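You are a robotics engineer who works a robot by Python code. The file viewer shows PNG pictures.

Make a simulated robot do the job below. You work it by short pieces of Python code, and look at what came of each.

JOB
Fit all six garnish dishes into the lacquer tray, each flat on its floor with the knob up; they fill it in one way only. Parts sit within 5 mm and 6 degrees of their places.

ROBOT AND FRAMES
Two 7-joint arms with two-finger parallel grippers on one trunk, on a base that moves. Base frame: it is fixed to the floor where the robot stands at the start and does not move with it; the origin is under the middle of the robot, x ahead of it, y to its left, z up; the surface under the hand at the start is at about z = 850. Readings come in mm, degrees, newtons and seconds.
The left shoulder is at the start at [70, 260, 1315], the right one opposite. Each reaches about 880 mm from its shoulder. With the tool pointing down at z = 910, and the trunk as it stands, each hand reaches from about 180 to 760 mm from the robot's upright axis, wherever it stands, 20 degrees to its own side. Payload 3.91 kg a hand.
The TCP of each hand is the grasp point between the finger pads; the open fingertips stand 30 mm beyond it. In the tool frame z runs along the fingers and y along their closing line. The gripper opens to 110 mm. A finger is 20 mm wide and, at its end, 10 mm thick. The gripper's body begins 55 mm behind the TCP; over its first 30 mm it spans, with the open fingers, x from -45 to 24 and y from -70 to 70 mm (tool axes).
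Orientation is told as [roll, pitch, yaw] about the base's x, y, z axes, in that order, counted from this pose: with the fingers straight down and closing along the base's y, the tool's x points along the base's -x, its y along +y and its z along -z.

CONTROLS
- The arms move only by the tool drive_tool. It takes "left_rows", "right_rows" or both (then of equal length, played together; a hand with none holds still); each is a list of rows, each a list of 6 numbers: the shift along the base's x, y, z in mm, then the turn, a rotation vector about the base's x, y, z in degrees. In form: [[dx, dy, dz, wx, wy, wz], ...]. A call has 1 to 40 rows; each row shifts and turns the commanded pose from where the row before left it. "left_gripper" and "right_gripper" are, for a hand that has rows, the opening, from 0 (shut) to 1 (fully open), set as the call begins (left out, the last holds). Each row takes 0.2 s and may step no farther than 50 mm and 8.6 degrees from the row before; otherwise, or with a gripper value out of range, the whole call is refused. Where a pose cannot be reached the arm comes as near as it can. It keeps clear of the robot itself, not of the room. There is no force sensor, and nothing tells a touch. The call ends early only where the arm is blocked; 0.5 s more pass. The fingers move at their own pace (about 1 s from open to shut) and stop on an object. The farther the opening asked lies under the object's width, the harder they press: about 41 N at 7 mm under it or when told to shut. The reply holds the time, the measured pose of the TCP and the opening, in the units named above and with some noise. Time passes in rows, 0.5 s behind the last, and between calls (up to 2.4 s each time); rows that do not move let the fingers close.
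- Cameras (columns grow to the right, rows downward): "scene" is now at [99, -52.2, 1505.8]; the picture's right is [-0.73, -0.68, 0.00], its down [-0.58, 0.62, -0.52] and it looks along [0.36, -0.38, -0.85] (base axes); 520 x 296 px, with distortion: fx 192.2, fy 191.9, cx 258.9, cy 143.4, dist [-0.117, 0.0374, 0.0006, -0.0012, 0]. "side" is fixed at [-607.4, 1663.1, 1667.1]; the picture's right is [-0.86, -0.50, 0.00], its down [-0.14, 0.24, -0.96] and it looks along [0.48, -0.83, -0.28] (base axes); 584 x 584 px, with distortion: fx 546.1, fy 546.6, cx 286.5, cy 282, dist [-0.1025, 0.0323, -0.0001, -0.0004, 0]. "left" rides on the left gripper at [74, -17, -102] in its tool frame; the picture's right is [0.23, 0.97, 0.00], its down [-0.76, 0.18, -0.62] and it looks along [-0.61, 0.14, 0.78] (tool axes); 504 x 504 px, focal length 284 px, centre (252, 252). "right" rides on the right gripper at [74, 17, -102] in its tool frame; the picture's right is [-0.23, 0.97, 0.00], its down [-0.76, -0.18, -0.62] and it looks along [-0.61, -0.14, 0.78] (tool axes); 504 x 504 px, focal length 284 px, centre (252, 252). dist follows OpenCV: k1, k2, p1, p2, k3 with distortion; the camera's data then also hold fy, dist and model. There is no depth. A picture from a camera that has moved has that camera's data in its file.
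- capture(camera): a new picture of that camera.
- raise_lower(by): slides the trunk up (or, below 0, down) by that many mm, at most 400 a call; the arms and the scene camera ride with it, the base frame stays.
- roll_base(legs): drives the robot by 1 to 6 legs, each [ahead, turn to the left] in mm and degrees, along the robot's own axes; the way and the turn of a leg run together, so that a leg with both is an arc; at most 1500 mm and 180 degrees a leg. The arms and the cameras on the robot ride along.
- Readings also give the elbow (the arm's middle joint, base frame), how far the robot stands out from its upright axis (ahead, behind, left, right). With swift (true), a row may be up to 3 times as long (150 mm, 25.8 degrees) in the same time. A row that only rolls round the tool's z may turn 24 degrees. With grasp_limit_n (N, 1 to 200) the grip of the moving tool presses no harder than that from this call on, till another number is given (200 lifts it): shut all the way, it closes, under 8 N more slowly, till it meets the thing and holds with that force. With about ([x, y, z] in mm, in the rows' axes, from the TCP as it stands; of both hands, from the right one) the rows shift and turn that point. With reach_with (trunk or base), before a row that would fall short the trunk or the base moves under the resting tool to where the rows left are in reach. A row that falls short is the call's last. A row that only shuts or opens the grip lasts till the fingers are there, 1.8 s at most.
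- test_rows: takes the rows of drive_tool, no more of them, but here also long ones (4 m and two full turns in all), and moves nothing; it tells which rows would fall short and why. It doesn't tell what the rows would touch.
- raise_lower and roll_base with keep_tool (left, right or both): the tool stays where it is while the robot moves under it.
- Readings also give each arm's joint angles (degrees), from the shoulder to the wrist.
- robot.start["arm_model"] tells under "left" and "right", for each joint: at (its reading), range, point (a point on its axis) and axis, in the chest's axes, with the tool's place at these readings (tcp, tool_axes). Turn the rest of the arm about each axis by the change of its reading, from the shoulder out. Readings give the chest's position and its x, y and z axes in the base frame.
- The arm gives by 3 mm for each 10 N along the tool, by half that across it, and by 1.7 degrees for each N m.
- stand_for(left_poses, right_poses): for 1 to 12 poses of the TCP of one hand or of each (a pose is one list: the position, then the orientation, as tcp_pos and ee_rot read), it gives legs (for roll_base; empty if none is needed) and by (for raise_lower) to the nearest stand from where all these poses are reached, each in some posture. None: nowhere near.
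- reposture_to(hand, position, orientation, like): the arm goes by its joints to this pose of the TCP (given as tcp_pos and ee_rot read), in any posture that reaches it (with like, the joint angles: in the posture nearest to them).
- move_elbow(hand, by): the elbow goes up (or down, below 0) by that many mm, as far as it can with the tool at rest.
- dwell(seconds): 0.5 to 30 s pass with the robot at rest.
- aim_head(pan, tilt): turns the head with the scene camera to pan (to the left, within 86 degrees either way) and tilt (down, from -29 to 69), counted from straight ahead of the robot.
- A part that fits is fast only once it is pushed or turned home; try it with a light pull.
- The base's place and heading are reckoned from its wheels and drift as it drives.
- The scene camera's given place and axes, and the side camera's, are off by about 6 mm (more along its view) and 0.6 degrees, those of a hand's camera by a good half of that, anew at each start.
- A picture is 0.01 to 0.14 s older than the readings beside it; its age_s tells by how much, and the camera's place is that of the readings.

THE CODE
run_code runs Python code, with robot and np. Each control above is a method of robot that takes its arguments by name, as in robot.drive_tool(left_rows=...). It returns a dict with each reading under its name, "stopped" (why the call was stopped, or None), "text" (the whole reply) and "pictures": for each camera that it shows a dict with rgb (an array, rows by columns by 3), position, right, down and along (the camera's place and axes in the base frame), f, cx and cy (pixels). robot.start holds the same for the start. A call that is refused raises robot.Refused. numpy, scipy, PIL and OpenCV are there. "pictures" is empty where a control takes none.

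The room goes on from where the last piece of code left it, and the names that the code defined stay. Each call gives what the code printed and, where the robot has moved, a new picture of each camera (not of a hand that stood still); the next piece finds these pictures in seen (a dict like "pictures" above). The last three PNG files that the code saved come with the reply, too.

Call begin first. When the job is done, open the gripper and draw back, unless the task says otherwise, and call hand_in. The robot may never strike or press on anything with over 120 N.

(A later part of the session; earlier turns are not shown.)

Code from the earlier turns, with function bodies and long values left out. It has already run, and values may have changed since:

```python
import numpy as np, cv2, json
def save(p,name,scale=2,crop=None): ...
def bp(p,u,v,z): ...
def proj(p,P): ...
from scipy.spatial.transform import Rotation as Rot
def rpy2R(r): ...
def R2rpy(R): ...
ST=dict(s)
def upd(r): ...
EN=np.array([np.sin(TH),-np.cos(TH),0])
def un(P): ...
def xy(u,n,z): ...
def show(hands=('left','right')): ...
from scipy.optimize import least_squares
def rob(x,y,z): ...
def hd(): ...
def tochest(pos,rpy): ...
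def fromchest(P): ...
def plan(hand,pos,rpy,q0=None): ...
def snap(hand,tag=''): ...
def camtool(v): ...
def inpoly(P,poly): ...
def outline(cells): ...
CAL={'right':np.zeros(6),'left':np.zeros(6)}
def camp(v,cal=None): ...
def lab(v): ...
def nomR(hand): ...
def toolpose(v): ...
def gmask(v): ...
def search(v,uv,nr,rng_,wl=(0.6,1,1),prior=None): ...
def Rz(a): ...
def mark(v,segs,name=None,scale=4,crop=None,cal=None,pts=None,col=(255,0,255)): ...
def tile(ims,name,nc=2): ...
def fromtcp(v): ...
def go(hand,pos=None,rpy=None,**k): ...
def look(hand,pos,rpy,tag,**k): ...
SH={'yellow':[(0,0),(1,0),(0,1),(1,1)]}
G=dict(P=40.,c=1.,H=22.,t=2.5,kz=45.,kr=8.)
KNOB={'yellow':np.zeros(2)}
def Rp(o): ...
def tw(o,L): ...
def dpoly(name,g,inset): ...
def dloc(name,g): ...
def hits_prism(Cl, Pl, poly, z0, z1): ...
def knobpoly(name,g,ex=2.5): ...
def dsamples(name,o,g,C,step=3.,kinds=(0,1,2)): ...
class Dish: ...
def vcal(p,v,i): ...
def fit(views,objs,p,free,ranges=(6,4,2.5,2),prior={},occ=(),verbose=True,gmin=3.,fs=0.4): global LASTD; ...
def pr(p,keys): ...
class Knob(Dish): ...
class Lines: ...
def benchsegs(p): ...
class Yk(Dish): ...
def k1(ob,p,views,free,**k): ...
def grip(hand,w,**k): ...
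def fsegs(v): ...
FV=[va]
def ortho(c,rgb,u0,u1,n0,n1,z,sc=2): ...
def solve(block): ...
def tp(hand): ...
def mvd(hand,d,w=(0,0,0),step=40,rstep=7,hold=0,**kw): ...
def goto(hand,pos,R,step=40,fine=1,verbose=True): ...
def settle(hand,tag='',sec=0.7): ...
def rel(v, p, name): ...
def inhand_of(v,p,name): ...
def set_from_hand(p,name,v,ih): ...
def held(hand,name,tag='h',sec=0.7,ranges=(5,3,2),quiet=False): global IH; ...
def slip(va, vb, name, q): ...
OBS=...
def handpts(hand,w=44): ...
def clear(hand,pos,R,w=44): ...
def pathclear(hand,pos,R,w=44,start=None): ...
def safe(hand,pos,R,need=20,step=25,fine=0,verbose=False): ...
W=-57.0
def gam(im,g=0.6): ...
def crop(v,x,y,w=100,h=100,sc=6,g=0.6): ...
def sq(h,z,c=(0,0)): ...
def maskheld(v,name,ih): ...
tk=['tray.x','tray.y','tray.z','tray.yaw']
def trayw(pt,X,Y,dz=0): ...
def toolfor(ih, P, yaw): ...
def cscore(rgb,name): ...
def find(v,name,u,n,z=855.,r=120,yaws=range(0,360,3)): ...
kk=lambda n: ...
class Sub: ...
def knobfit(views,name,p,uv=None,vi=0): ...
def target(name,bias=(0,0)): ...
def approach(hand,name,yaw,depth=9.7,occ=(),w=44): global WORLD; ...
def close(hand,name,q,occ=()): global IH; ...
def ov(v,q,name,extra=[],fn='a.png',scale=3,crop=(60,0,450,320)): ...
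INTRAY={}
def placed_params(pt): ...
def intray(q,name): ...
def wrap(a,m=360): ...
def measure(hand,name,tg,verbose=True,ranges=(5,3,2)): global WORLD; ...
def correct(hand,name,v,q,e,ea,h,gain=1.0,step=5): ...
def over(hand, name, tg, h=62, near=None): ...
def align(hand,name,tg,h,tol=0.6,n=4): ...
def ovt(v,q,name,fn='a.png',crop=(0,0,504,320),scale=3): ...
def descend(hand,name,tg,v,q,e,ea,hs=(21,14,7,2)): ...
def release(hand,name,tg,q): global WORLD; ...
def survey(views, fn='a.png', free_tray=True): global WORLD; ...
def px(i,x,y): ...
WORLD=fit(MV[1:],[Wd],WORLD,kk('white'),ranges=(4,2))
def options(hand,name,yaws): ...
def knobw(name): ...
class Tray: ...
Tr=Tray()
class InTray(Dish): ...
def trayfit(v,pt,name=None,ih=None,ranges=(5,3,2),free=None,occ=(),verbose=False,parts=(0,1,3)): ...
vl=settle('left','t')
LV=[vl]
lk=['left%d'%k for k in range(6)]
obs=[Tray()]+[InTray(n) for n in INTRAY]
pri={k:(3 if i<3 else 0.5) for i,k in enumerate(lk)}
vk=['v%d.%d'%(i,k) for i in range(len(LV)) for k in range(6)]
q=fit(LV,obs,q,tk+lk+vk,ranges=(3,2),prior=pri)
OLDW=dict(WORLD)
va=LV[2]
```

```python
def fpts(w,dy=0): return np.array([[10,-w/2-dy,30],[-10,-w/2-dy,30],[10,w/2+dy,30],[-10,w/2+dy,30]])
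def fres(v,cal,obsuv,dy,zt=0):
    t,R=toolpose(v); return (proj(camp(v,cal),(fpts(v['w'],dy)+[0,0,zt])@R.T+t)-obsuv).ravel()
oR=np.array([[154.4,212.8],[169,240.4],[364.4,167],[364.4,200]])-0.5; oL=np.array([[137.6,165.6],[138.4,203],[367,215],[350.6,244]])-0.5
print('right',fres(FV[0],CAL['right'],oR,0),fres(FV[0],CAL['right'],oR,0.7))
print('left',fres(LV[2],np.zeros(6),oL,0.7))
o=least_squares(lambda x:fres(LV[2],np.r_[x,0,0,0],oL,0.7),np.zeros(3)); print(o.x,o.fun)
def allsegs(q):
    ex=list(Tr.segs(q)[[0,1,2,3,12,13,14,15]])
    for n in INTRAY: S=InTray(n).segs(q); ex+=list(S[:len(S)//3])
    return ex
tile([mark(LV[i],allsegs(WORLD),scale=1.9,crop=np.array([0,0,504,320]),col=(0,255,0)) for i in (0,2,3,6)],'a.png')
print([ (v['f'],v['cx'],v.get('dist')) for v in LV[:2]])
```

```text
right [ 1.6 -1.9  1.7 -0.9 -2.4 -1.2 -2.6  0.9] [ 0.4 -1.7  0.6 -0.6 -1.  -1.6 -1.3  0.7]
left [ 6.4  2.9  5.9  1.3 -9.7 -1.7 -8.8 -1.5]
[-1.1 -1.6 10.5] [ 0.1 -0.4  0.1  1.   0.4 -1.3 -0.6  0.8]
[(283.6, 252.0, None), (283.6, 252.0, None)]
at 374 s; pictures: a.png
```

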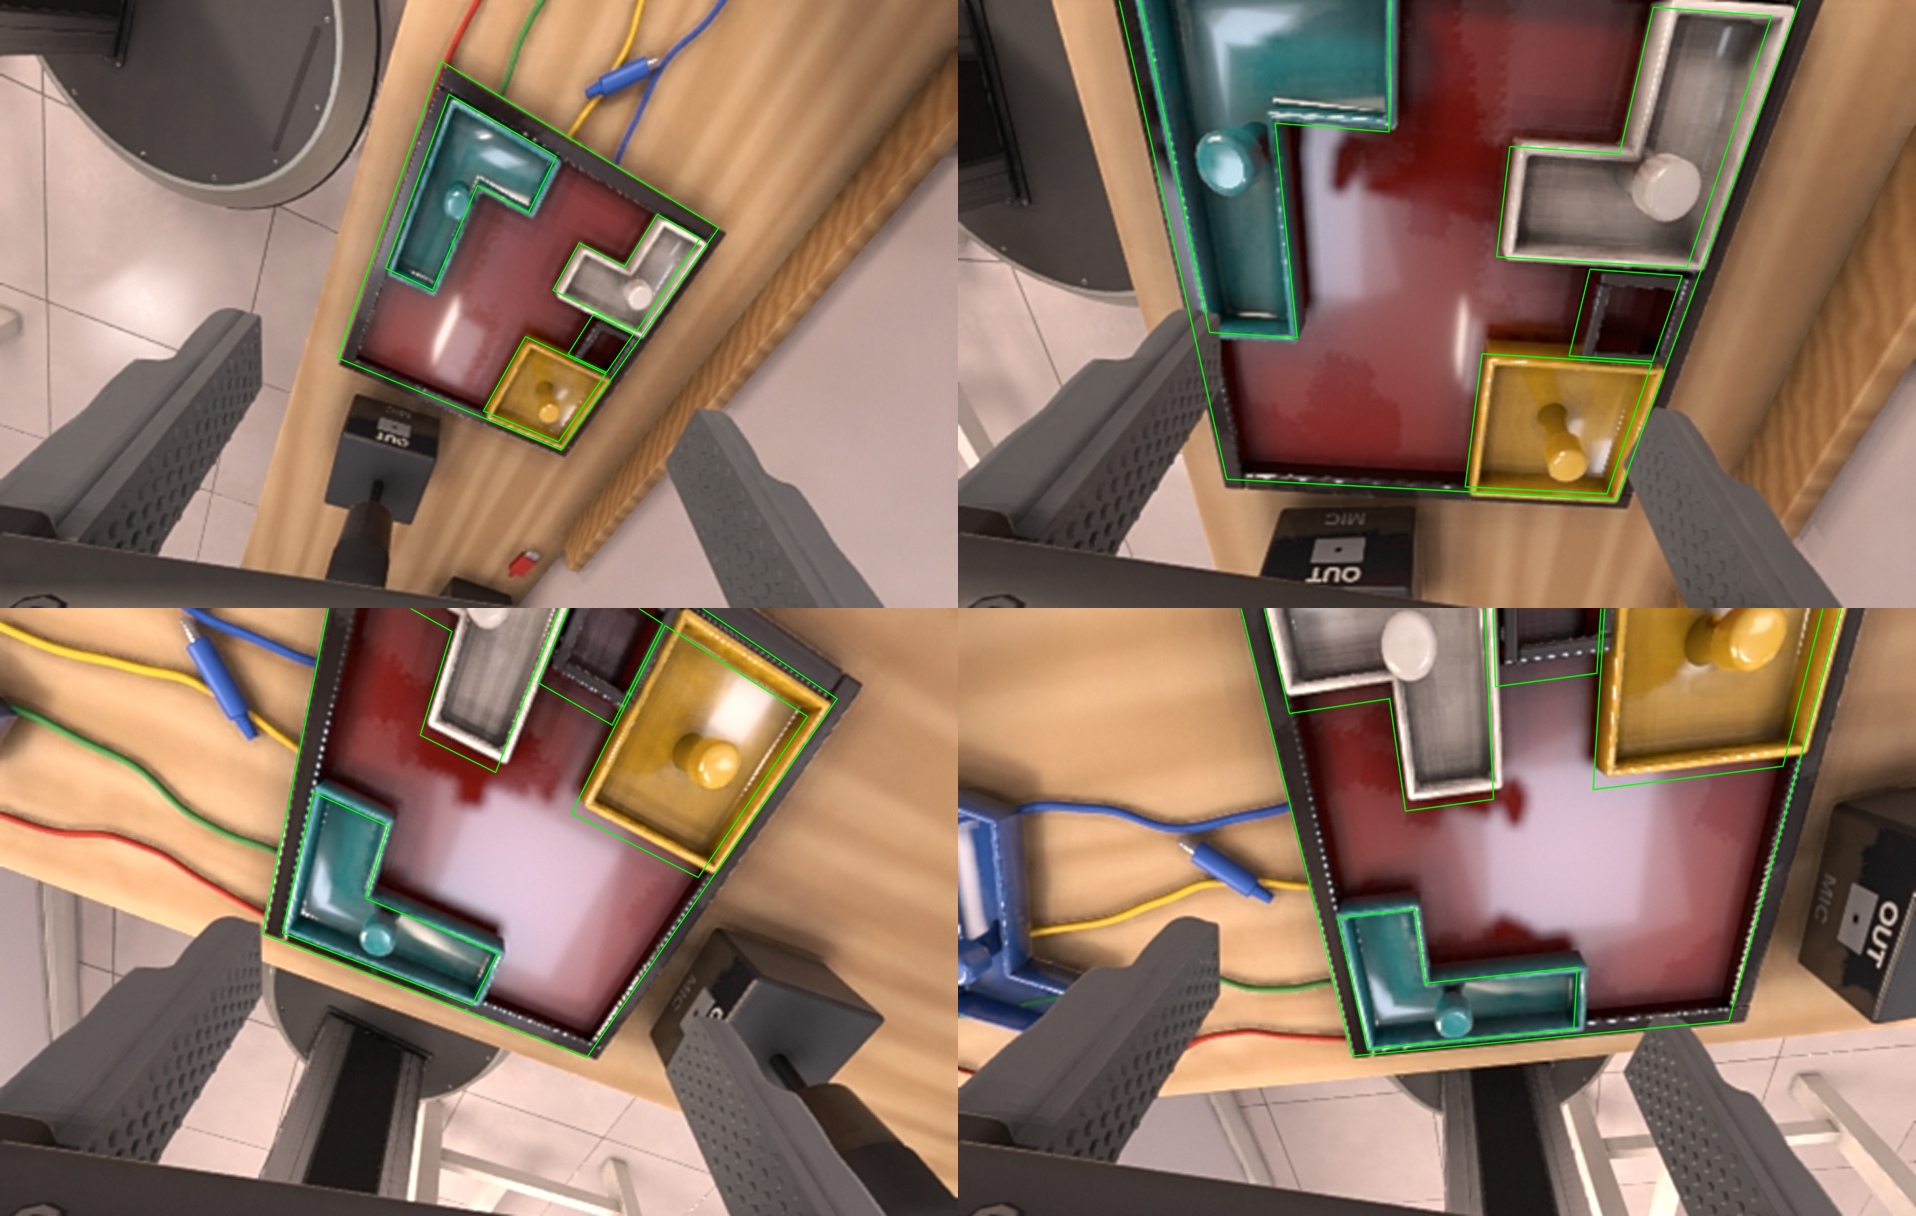

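```python
CAL['left']=np.array([-1.1,-1.6,10.5,0,0,0]); c=camp(LV[0])
Cn=np.array([bp(c,a/3-0.5,b/3-0.5,875.3) for a,b in [(703,103),(537,575),(892,721),(1145,369)]]); print(un(Cn))
m=Cn.mean(0); d=(Cn[1]-Cn[0]+Cn[2]-Cn[3]); q=dict(WORLD); q.update({'tray.x':m[0],'tray.y':m[1],'tray.z':875.3,'tray.yaw':np.degrees(np.arctan2(d[1],d[0]))}); q.update(zip(lk,CAL['left'])); pr(q,tk)
pri={k:(2 if i<3 else 0.5) for i,k in enumerate(lk)}
q=fit(LV,obs,q,tk+lk,ranges=(5,4,3),prior=pri,verbose=False); pr(q,tk+lk)
q.update({k:0. for k in vk}); pri.update({k:(0.25 if int(k[-1])<3 else 0.05) for k in vk})
q=fit(LV,obs,q,tk+lk+vk,ranges=(3,2),prior=pri); pr(q,tk+lk); print(np.round([[q['v%d.%d'%(i,k)] for k in range(6)] for i in range(len(LV))],2).tolist())
CAL['left']=np.array([q[k] for k in lk]); WORLD.update({k:q[k] for k in tk}); print(un(trayw(WORLD,0,0)),un(trayw(OLDW,0,0)))
for v in LV: v.pop('gm',None)
print('fingers',fres(LV[2],CAL['left'],oL,0.7))
tile([mark(LV[i],allsegs(WORLD),scale=1.9,crop=np.array([0,0,504,320]),col=(0,255,0)) for i in (0,2,3,6)],'a.png')
```

```text
[[604.8 366.2 875.3]
 [382.8 358.2 875.3]
 [374.3 579.5 875.3]
 [595.9 587.7 875.3]]
tray.x=670.80, tray.y=-114.86, tray.z=875.30, tray.yaw=-147.81
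tray.x=670.41, tray.y=-115.44, tray.z=873.44, tray.yaw=-147.96, left0=0.15, left1=-1.55, left2=10.95, left3=0.05, left4=-0.16, left5=0.03
tray 0:0.24(388) 1:0.16(305) 2:0.17(230) 3:0.20(327) 4:0.25(265) 5:0.17(233) 6:0.27(277) 7:0.25(339) 8:0.12(233) 9:0.23(244)
yellow 0:0.17(92) 1:0.11(92) 2:0.35(72) 3:0.15(93) 4:0.60(9) 5:0.36(47) 6:0.18(50) 7:0.24(67) 8:0.33(92) 9:0.30(39)
white 0:0.22(88) 1:0.13(90) 2:0.14(79) 3:0.48(41) 4:0.22(68) 5:0.17(88) 6:0.22(58) 7:0.19(88) 8:0.22(68) 9:0.17(87)
teal 0:0.18(117) 1:0.59(84) 2:0.20(81) 3:0.30(114) 4:0.34(111) 5:0.26(113) 6:0.33(115) 7:0.18(113) 8:0.27(98) 9:0.17(111)
tray.x=670.45, tray.y=-115.32, tray.z=874.21, tray.yaw=-147.90, left0=-0.78, left1=-2.46, left2=10.06, left3=-0.19, left4=0.03, left5=0.02
[[-0.11, -0.25, 0.0, 0.07, -0.04, -0.0], [-0.02, -0.12, -0.21, 0.05, -0.01, -0.02], [0.31, 0.49, 0.31, -0.09, 0.05, 0.03], [-0.25, -0.2, -0.02, 0.03, -0.06, -0.01], [-0.16, 0.14, 0.09, -0.03, -0.0, 0.02], [0.24, 0.06, 0.0, -0.01, 0.07, 0.02], [0.1, -0.7, 0.16, 0.11, -0.0, 0.0], [-0.12, 0.32, 0.13, -0.08, -0.02, -0.01], [-0.01, 0.28, -0.37, -0.03, 0.04, -0.03], [-0.02, -0.04, -0.09, 0.0, -0.01, 0.01]]
[488.9 473.1 874.2] [490.7 472.3 875.4]
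fingers [-0.7  0.7 -0.6  2.  -0.8 -0.5 -1.7  1.4]
at 374 s; pictures: a.png
```

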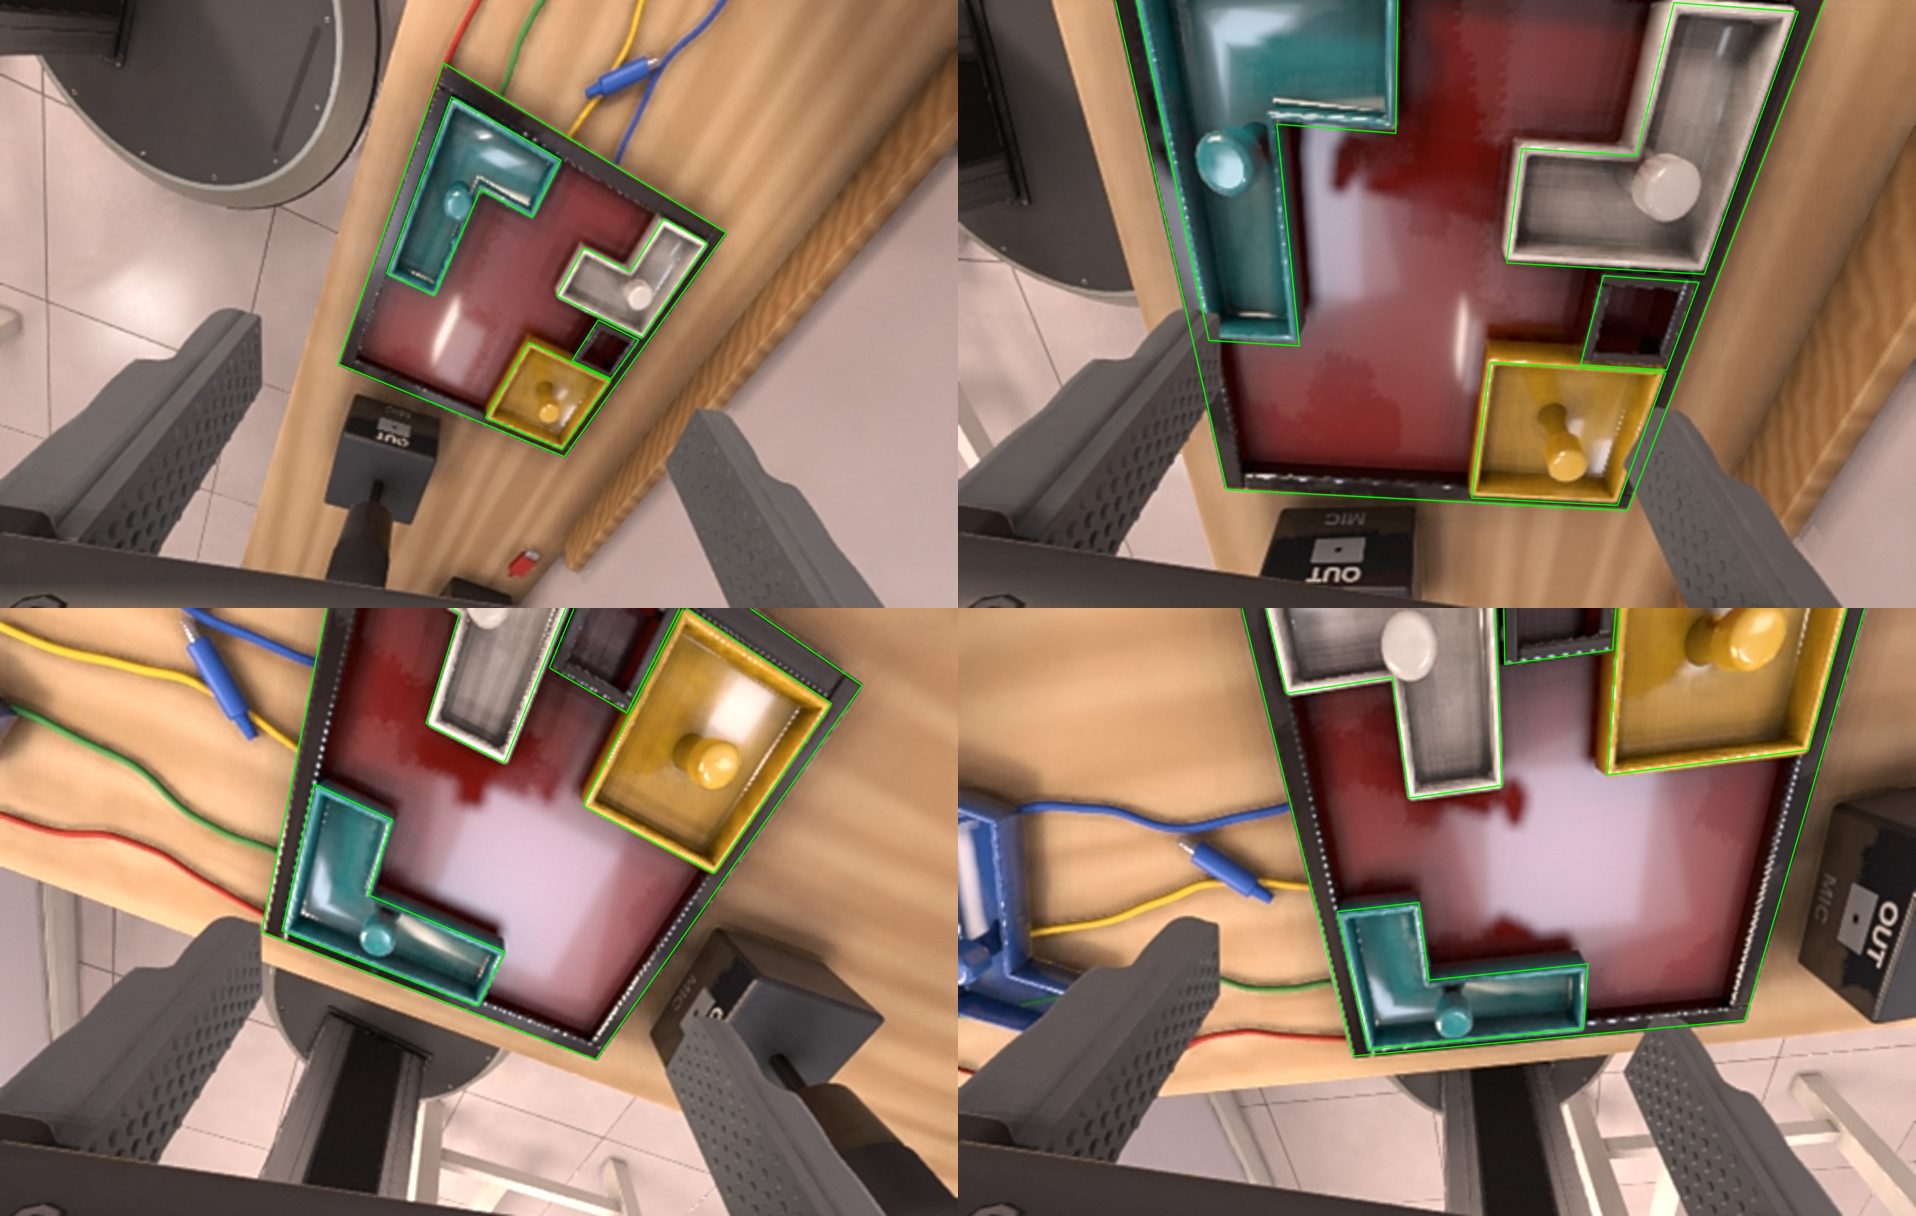

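```python
OV=[]
for (u,n,z,yaw) in [(780,460,1070,-110),(900,460,1070,-30),(930,440,1080,-200),(1000,420,1070,-260),(1020,440,1060,-300)]:
    t=xy(u,n,z); print(pathclear('left',t,[0,0,W+yaw],110),plan('left',t,[0,0,W+yaw]))
    safe('left',t,[0,0,W+yaw],step=40); OV.append(settle('left','o'))
tile([cv2.resize(v['rgb'][:330],None,fx=1.3,fy=1.3,interpolation=cv2.INTER_CUBIC) for v in OV],'a.png',3); show(['left'])
save(OV[-1],'b.png',3,(0,0,504,330))
```

```text
(114, 'wall') (array([  96.2,   54.2, -113.2,  115.4,  -72. ,   -4.4,   48.2]), np.float64(0.0), 12, array([ 979.8,  364.3, 1411.3]), array([ 782.1,  465.6, 1337.3]))
(44, 'cam') (array([  92.3,   69.8, -107.6,  107.3,  -75.1,   -3.7,  105.2]), np.float64(0.0), 9, array([1047.4,  289.7, 1399.1]), array([ 903.5,  463.7, 1337.4]))
(40, 'cam') (array([  92.9,   75.4, -106.1,  109.3,  -77.2,   -3.6,  -68.2]), np.float64(0.0), 7, array([1067.9,  259.1, 1400.5]), array([ 933.7,  443.4, 1347.4]))
(54, 'cam') (array([  83.8,   83.3,  -96.5,  102.7,  -77.9,   -3.5, -142.6]), np.float64(0.0), 6, array([1088.6,  209.8, 1387.9]), array([1004.2,  422.3, 1337.4]))
(38, 'cam') (array([ 119.9,   73.7, -147. ,  101.1,  -63.7,   -0.9, -172. ]), np.float64(29.2), 0, array([1067.9,  251.5, 1437.8]), array([ 985.7,  440.7, 1326.9]))
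clear (38, 'cam') plan (array([ 119.9,   73.7, -147. ,  101.1,  -63.7,   -0.9, -172. ]), np.float64(29.2), 0, array([1067.9,  251.5, 1437.8]), array([ 985.7,  440.7, 1326.9]))
Traceback (most recent call last):
  File "code69", line 5, in <module>
    safe('left',t,[0,0,W+yaw],step=40); OV.append(settle('left','o'))
    ~~~~^^^^^^^^^^^^^^^^^^^^^^^^^^^^^^
  File "code39", line 32, in safe
    assert c[0]>=need and pl[1]<=1.5,'unsafe'
           ^^^^^^^^^^^^^^^^^^^^^^^^^
AssertionError: unsafe
at 389 s; pictures: scene, left, side
```

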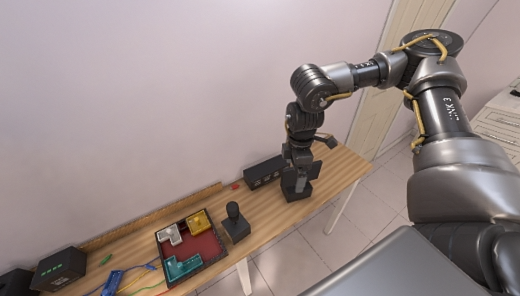

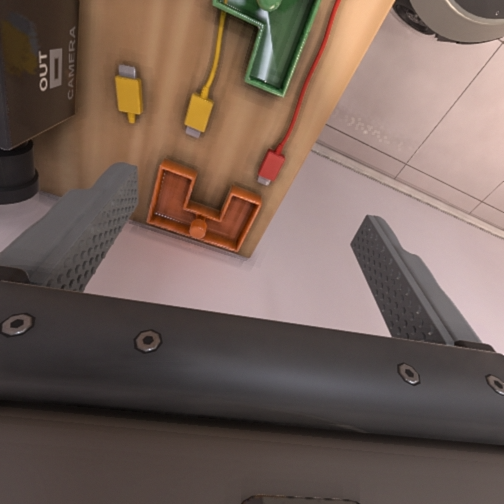

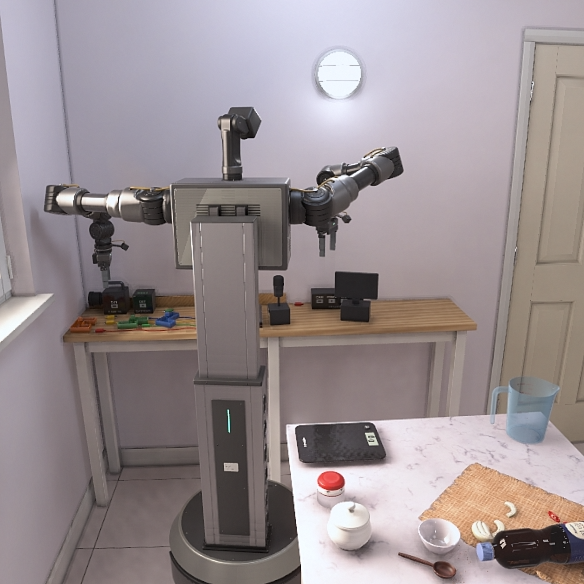

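```python
show(['left']); print(ST['text'] if 'text' in ST else '')
v=OV[-1]; c=camp(v)
print('bench end',[un(bp(c,a,b,849)) for a,b in [(135,222),(250,256),(10,195)]],'front',[un(bp(c,a,b,849)) for a,b in [(250,256),(392,3)]])
print('skirting',[un(bp(c,a,b,0)) for a,b in [(316,144),(400,182),(503,227)]])
WORLD.update(find(OV[3],'orange',1120,420,z=854.)); WORLD.update(find(OV[2],'green',925,430,z=854.)); WORLD.update(find(OV[0],'blue',780,455,z=854.))
KNOB.update(orange=np.array([-12.,0]),green=np.array([0.,0]))
for n in ('orange','green','blue'): WORLD=fit(OV,[Dish(n)],WORLD,kk(n),ranges=(6,4,2)); pr(WORLD,kk(n))
knobfit([OV[3]],'orange',WORLD,(197.5,231)); print(un(knobw('orange')))
tile([mark(v,[s_ for n in ('orange','green','blue') for s_ in list(Dish(n).segs(WORLD)[:len(outline(SH[n])[0])])+list(Knob(n).segs(WORLD)[:48]) if ((s_[0]-v['position'])@v['along']>50)],scale=1.9,crop=np.array([0,0,504,320]),col=(255,0,255)) for v in OV],'a.png')
save(OV[3],'b.png',6,(120,140,350,290))
```

```text
t 388.7 base [384.2, 307.4, -65.2] un [490.6 -37.4] out [500.0, 284.0, 698.0, 587.0] chest z 1399.4 stopped None
left tcp [1063.9, 216.7, 1070.9] un [1001.   420.5 1070.9] rot [0.3, -0.3, 42.7] w 110.0 q [110.0, 81.5, -127.1, 103.1, -72.9, -1.0, -141.5] 
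    elbow un [1084.7  218.  1408.3] wrist un [1000.7  423.5 1338.9]
taken
bench end [array([1176.9,  514.8,  849. ]), array([1176. ,  353.8,  849. ]), array([1192.4,  661. ,  849. ])] front [array([1176. ,  353.8,  849. ]), array([877.6, 343.8, 849. ])]
skirting [array([1189.8,   61.2,    0. ]), array([1198.6, -366.5,    0. ]), array([ 1204.9, -1003.9,     0. ])]
orange score 0.73 un [1119.   437.5  854. ] yaw 213
green score 0.38 un [914.1 440.7 854. ] yaw 39
blue score 0.6 un [770.  459.1 854. ] yaw 186
orange 1:0.29(34) 2:0.73(81) 3:0.32(133)
orange.x=1173.57, orange.y=271.27, orange.z=852.72, orange.yaw=213.20
green 0:1.43(11) 1:0.18(116) 2:0.43(114) 3:1.37(70)
green.x=1004.26, green.y=150.73, green.z=856.26, green.yaw=35.73
blue 0:0.40(113) 1:0.30(84) 2:1.28(77)
blue.x=896.00, blue.y=55.76, blue.z=854.13, blue.yaw=183.76
orange 0:0.22(35)
orange knob [-8.9 -0. ] in cells [0.68, 1.5]
[1131.2  437.4  893.1]
at 389 s; pictures: a.png, b.png
```

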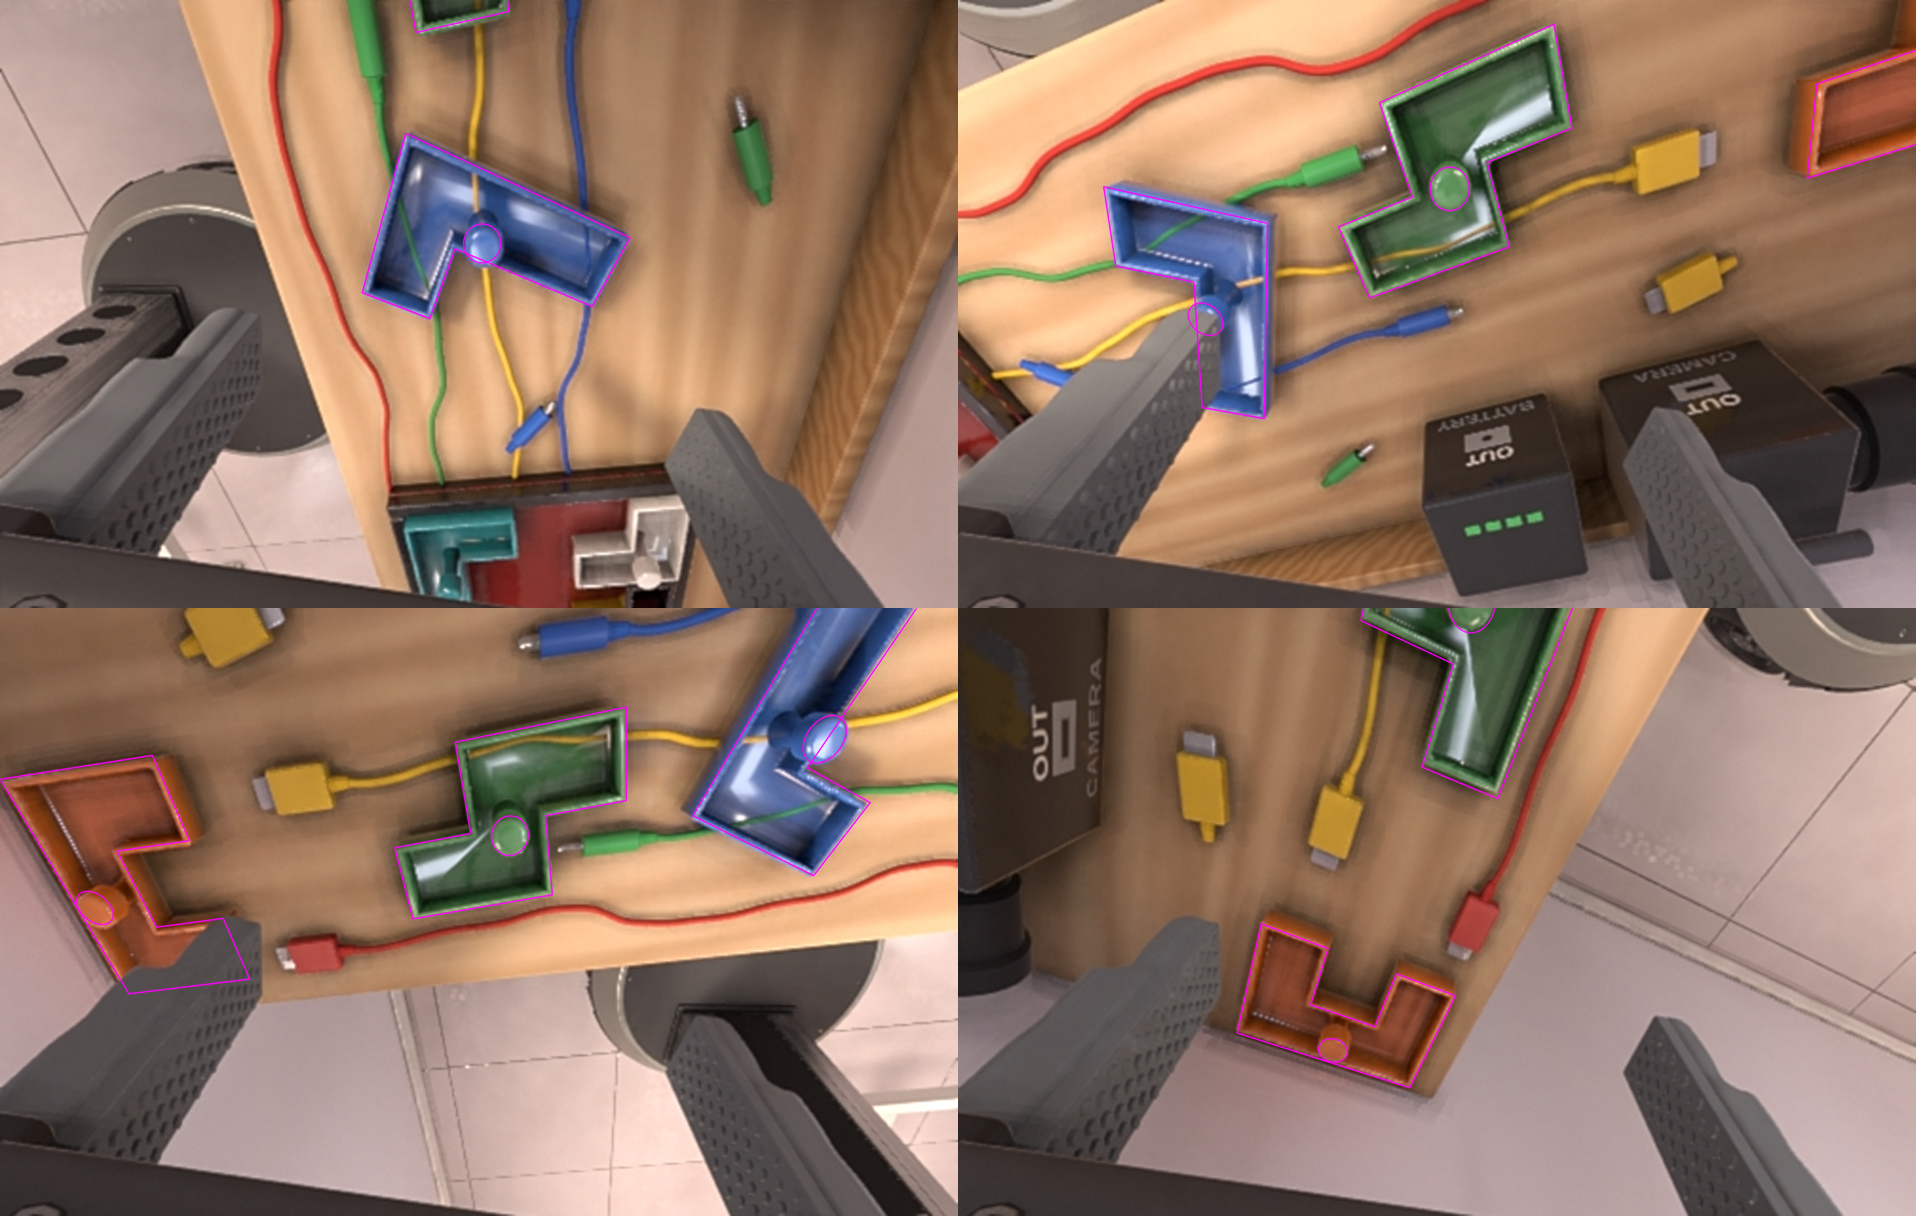

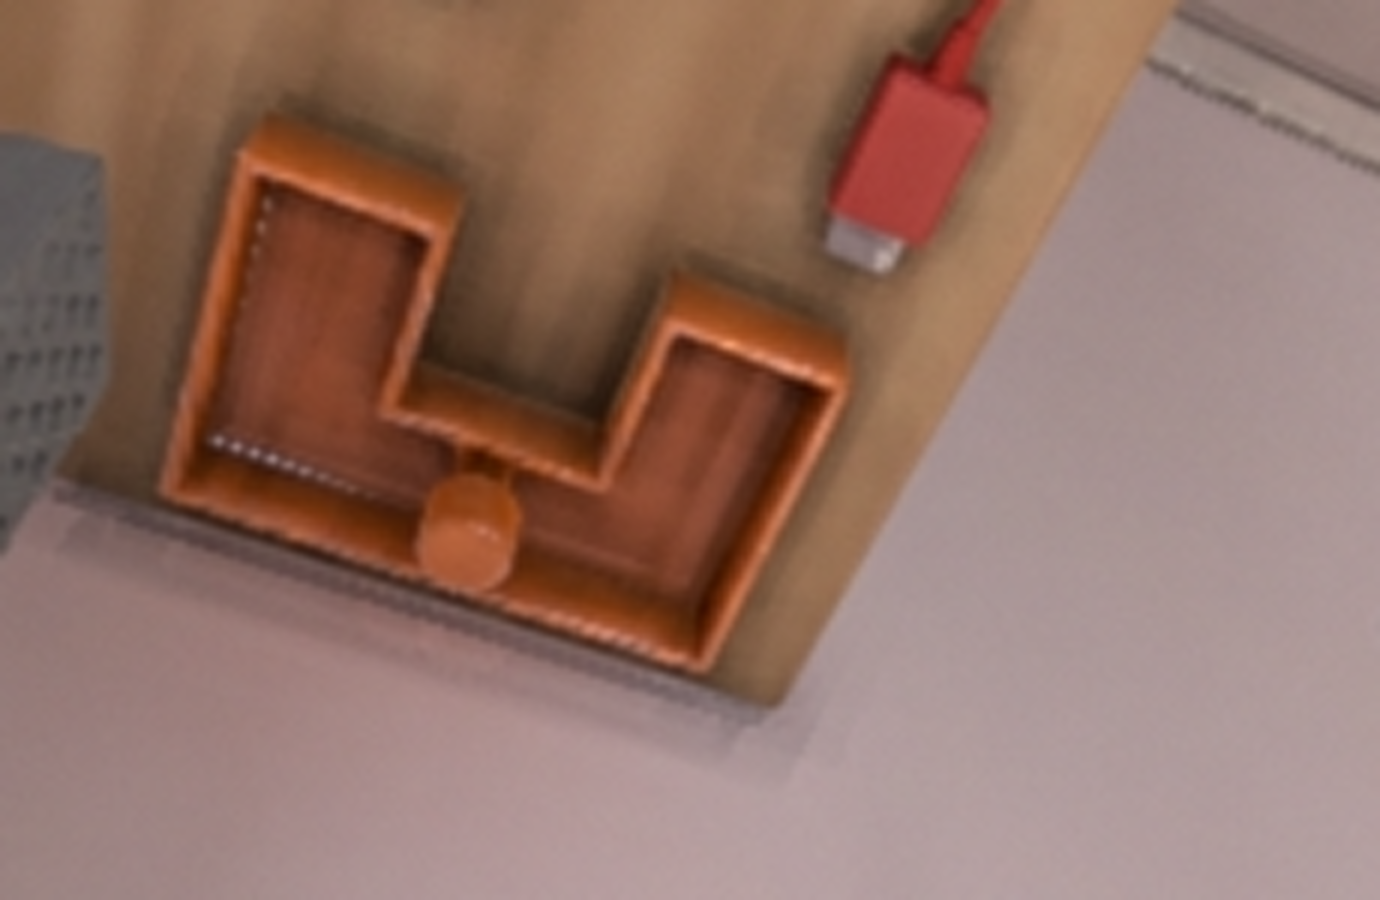

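```python
OBS.update(side=('box',(1188,-2000,0),(1500,900,3000)),cam=('box',(975,570,850),(1182,670,1010)),batt=('box',(850,560,850),(950,665,950)),wall=('box',(-2000,662,0),(2000,900,3000)))
def elbowroom(el): return min(1190-el[0],660-el[1])-80
_safe0=safe
def safe(hand,pos,R,need=20,step=25,fine=0,verbose=False,eneed=25):
    if np.shape(R)==(3,): R=rpy2R(R)
    pl=plan(hand,pos,R2rpy(R)); assert elbowroom(pl[3])>=eneed,('elbow',pl)
    return _safe0(hand,pos,R,need,step,fine,verbose)
safe('left',xy(900,440,1040),[0,0,W-200],step=30); show(['left'])
knobfit(OV[1:3],'green',WORLD); knobfit([OV[0],OV[2]],'blue',WORLD); KNOB['green']=np.zeros(2) if np.abs(KNOB['green']).max()<1 else KNOB['green']
options('left','green',range(-20,-340,-30))
```

```text
t 391.1 base [384.2, 307.4, -65.2] un [490.6 -37.4] out [504.0, 284.0, 682.0, 587.0] chest z 1398.9 stopped None
left tcp [992.1, 142.8, 1040.7] un [ 900.   441.1 1040.7] rot [0.0, -0.2, 103.0] w 110.0 q [99.7, 69.1, -124.3, 110.2, -65.2, -5.2, -62.8] 
    elbow un [1045.4  287.4 1409. ] wrist un [ 904.9  446.6 1308.3]
green 0:0.47(36) 1:0.30(36)
green knob [-0.1  0.5] in cells [1.5, 1.01]
blue 0:1.32(36) 1:0.16(35)
blue knob [-2.5 -1.4] in cells [0.69, 1.21]
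green pick [914.6 441.4 906.4] place [548.8 475.4 917.3] turn -94
-20 (54, 'batt') J7 100 0.0 23 | -114 (112, 'board') J7 51 0.0 18
-50 (38, 'batt') J7 70 0.0 24 | -144 (94, 'wall') J7 21 0.0 18
-80 (44, 'batt') J7 40 0.0 24 | -174 (80, 'wall') J7 -9 0.0 18
-110 (46, 'batt') J7 10 0.0 24 | -204 (72, 'wall') J7 -39 0.0 18
-140 (40, 'cam') J7 -20 0.0 24 | -234 (90, 'wall') J7 -69 0.0 18
-170 (30, 'cam') J7 -50 0.0 24 | -264 (114, 'board') J7 -98 0.0 19
-200 (42, 'batt') J7 -80 0.0 24 | -294 (104, 'wall') J7 -127 0.0 21
-230 (45, 'batt') J7 -109 0.0 25 | -324 (106, 'wall') J7 172 33.6 0
-260 (47, 'batt') J7 -138 0.0 27 | -354 (122, 'wall') J7 166 0.0 6
-290 (39, 'batt') J7 -166 0.0 6 | -384 (109, 'wall') J7 139 0.0 13
-320 (41, 'batt') J7 156 0.0 16 | -414 (103, 'wall') J7 110 0.0 16
at 391 s; pictures: scene, left, side
```

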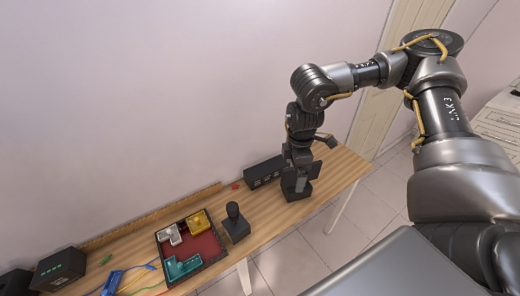

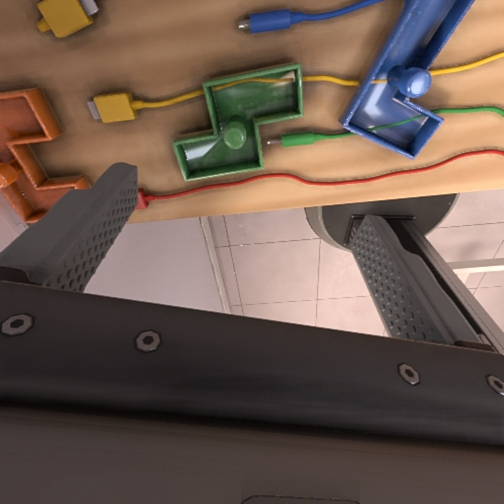

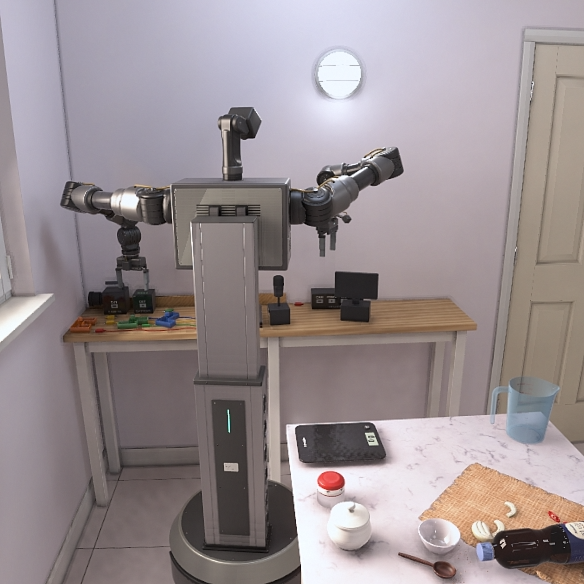

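```python
grip('left',40); K=knobw('green'); safe('left',[K[0],K[1],1040],[0,0,W-18],step=30)
v,q=approach('left','green',W-18,w=40); v,q=close('left','green',q); ov(v,q,'green'); show(['left'])
```

```text
clear (99, 'batt') plan (array([  97.7,   46.5, -138.2,  136.4,  -84. ,  -40.2, -172. ]), np.float64(128.9), 0, array([ 945.5,  391.5, 1412.9]), array([ 757. ,  365.3, 1276.4]))
Traceback (most recent call last):
  File "code72", line 2, in <module>
    grip('left',40); K=knobw('green'); safe('left',[K[0],K[1],1040],[0,0,W-18],step=30)
                                       ~~~~^^^^^^^^^^^^^^^^^^^^^^^^^^^^^^^^^^^^^^^^^^^^
  File "code71", line 8, in safe
    return _safe0(hand,pos,R,need,step,fine,verbose)
  File "code39", line 32, in safe
    assert c[0]>=need and pl[1]<=1.5,'unsafe'
           ^^^^^^^^^^^^^^^^^^^^^^^^^
AssertionError: unsafe
at 392 s; pictures: scene, left, side
```

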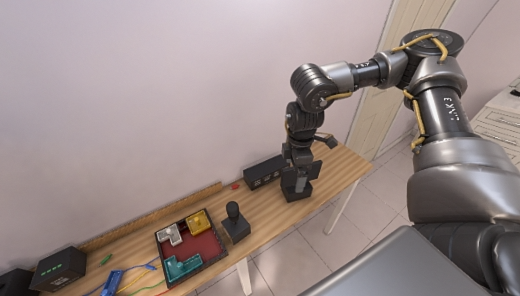

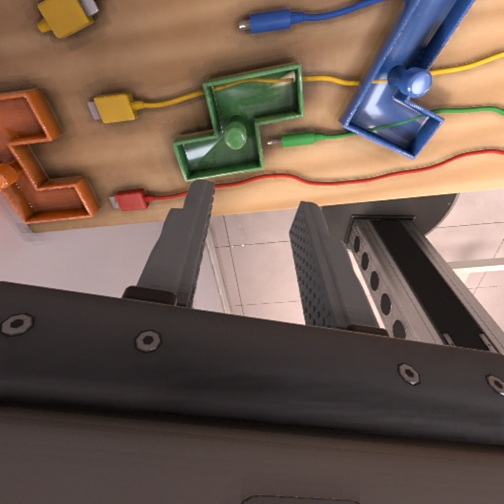

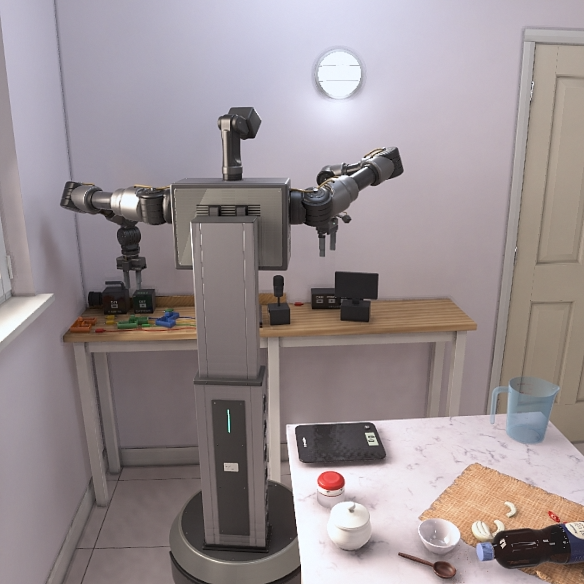

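```python
safe('left',[K[0],K[1],1040],[0,0,W-110],step=30); safe('left',[K[0],K[1],1040],[0,0,W-18],step=30)
v,q=approach('left','green',W-18,w=40); v,q=close('left','green',q); ov(v,q,'green'); show(['left'])
```

```text
green 0:0.33(89)
 hover [ 0.6  0.2 55. ]
green 0:0.33(72)
 near [-0.   0.1 23.4] z 856.0
green 0:0.13(65)
 at [ 0.2  0.  10.3] z 854.1
green 0:0.16(73)
 gripped w 16.6 [ 0.3  0.2 10.3]
green 0:0.16(73)
w 16.6 knob in tool [ 0.3  0.3 10.3] change [ 0.1 -0.1 -0. ] [0.2 0.2 0. ] tilt 0.28 0.16
green 0:0.13(73)
w 16.6 knob in tool [ 0.3  0.3 10.4] change [ 0.  -0.1  0.1] [0.1 0.1 0.1] tilt 0.21 0.14
t 409.1 base [384.2, 307.4, -65.2] un [490.6 -37.4] out [500.0, 284.0, 665.0, 587.0] chest z 1400.9 stopped None
left tcp [1006.0, 151.2, 919.2] un [916.3 442.  919.2] rot [-0.1, 0.1, -74.8] w 16.6 q [73.5, 64.8, -114.3, 94.4, -51.2, -9.7, 108.2] 
    elbow un [1029.9  302.8 1336. ] wrist un [ 925.5  450.2 1187. ]
at 409 s; pictures: scene, left, side, a.png
```

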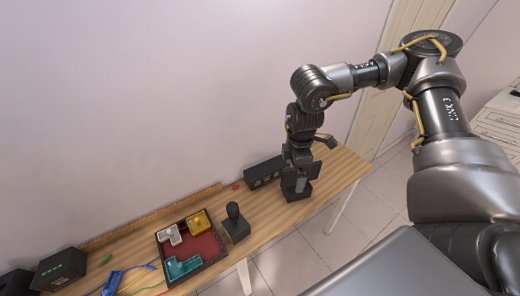

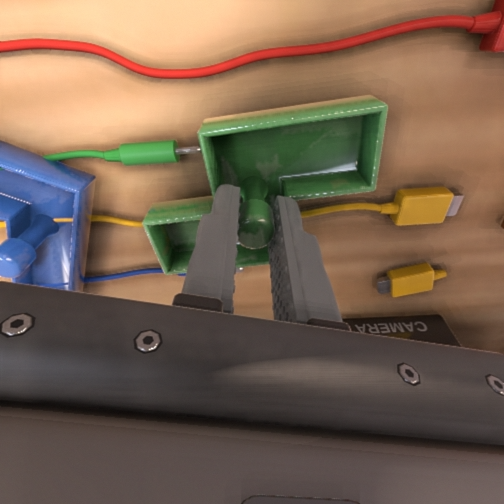

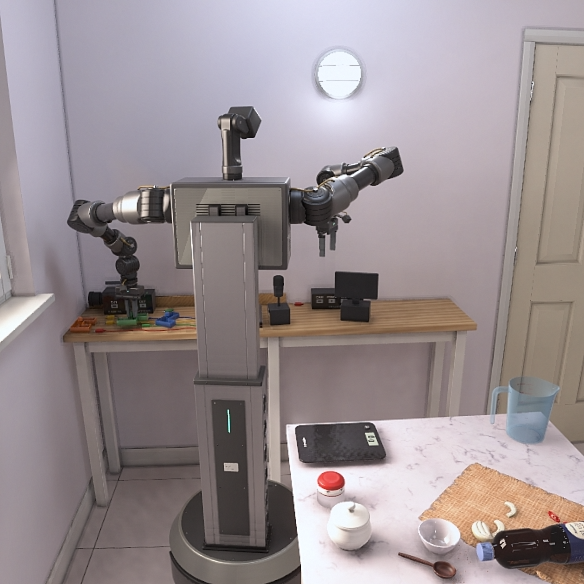

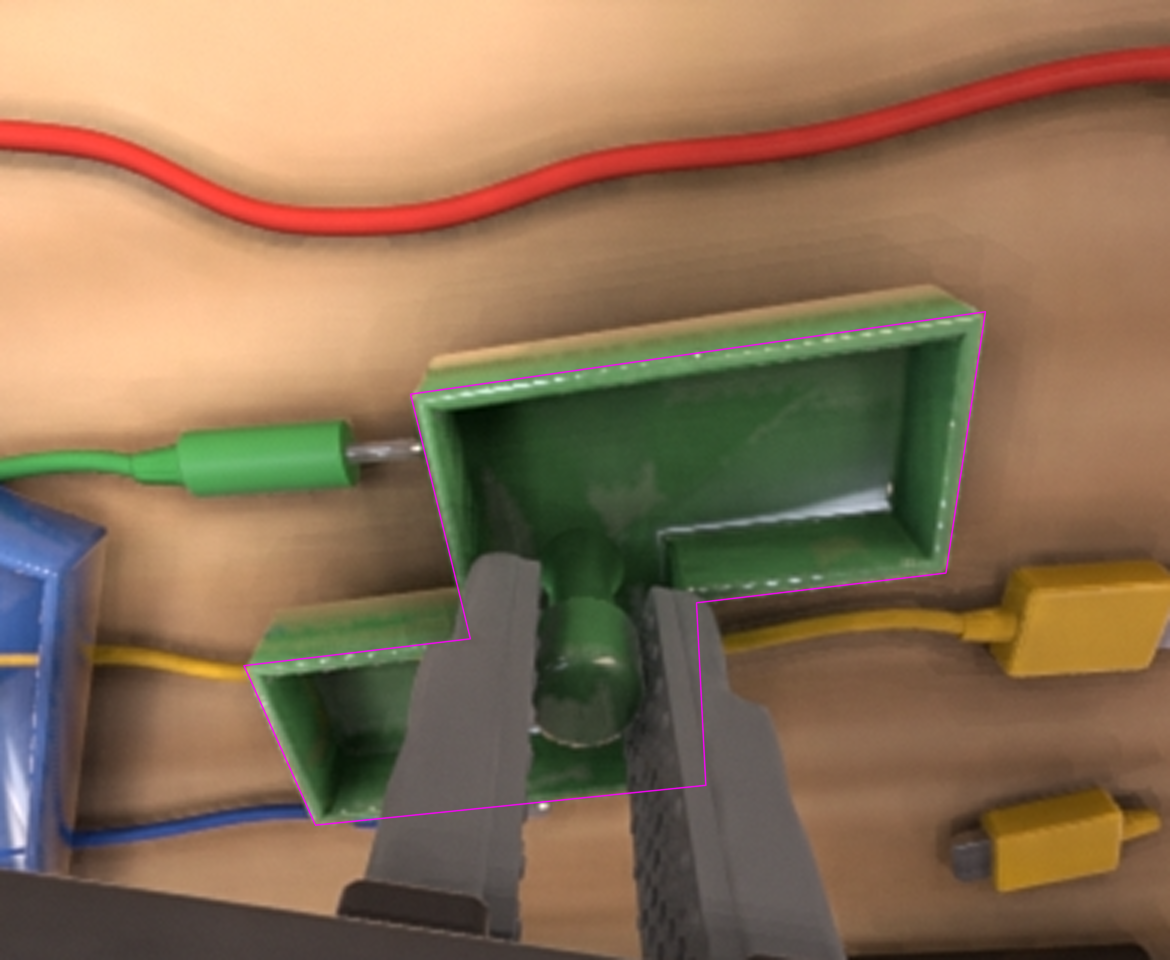

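```python
from scipy.optimize import minimize
def tpoly(n,x): return dpoly(n,G,G['c'])@Rz(x[2])[:2,:2].T+x[:2]
def vdist(V,poly):
    a=poly;b=np.roll(poly,-1,0);d=b-a; s_=np.clip(((V[:,None]-a)*d).sum(-1)/(d*d).sum(-1),0,1); D=np.linalg.norm(V[:,None]-a-s_[...,None]*d,axis=-1).min(1)
    return np.where(inpoly(V,poly),-D,D)
CUP=sq(19.3,0,(0,80.1))[:,0,:2]
def gaps(poses,who):
    out=[]
    for n in who:
        A=tpoly(n,np.array(poses[n])); out+=[101.3-np.abs(A).ravel(),vdist(A,CUP),vdist(CUP,A)]
        for m in poses:
            if m!=n: B=tpoly(m,np.array(poses[m])); out+=[vdist(A,B),vdist(B,A)]
    return np.concatenate(out)
def best(names):
    x0=np.concatenate([np.r_[target(n)[0],target(n)[1]] for n in names])
    ps=lambda x:dict({n:INTRAY[n] for n in INTRAY if n not in names},**{n:x[3*i:3*i+3] for i,n in enumerate(names)})
    o=minimize(lambda x:np.log(np.exp(-2.5*gaps(ps(x),names)).sum()),x0,method='BFGS',options=dict(eps=1e-3,maxiter=60))
    for i,n in enumerate(names): print(n,'offset',np.round(o.x[3*i:3*i+3]-x0[3*i:3*i+3],2).tolist(),'least gap',gaps(ps(o.x),[n]).min().round(2))
    return {n:(o.x[3*i:3*i+2],o.x[3*i+2]) for i,n in enumerate(names)}
B_=best(['green','orange','blue']); tg=B_['green']
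t0,R0_=tp('left'); safe('left',[t0[0],t0[1],995],R0_,step=12); assert ST['left_grip_width']>14
t,R=over('left','green',tg,72); print(R2rpy(R)[2]-W); safe('left',t,R,step=22,verbose=True); assert ST['left_grip_width']>14
t,R=over('left','green',tg,48); safe('left',t,R,step=10,verbose=True)
v,q,e,ea=align('left','green',tg,29,tol=0.5,n=5); ovt(v,q,'green'); show(['left'])
```

```text
green offset [-0.53, -0.32, 0.38] least gap 1.23
orange offset [0.39, -0.21, 0.12] least gap 1.57
blue offset [-0.04, -0.52, 0.45] least gap 1.57
-111.20185656182883
clear (74, 'cam') plan (array([  84.1,   17.9, -111.8,   94.5,  -66.9,   -7.4,   63.2]), np.float64(0.0), 17, array([ 760.9,  449.9, 1351.3]), array([ 549.6,  484.7, 1256.8]))
goto err [1.4 0.6 2.7] [0.28, 0.16, -0.04]
clear (113, 'wall') plan (array([  79.9,   17.5, -110.4,   90.8,  -66.8,   -9.9,   60.1]), np.float64(0.0), 17, array([ 760.,  446., 1328.]), array([ 550.5,  488.1, 1232.2]))
goto err [-1.3 -0.7  0. ] [-0.35, -0.3, 0.06]
 err XY [-1.  -0.6] height 48.8 yaw -0.1 | fit 0.11 0.18 240 inhand [-0.1 -0.2  0. ] tray [ 0.6  0.1 -0.5 -0.1]
 err XY [-0.  -0.1] height 29.9 yaw 0.07 | fit 0.13 0.22 208 inhand [-0.1 -0.1  0. ] tray [ 1.   0.1  0.8 -0.1]
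t 418.4 base [384.2, 307.4, -65.2] un [490.6 -37.4] out [564.0, 284.0, 417.0, 587.0] chest z 1403.3 stopped None
left tcp [723.1, -83.4, 947.4] un [550.4 476.4 947.4] rot [-0.4, -0.2, -168.4] w 16.6 q [80.4, 16.4, -115.4, 89.1, -61.8, -8.4, 59.4] 
    elbow un [ 752.1  445.4 1329.9] wrist un [ 552.   488.5 1215. ]
at 418 s; pictures: scene, left, side, a.png
```

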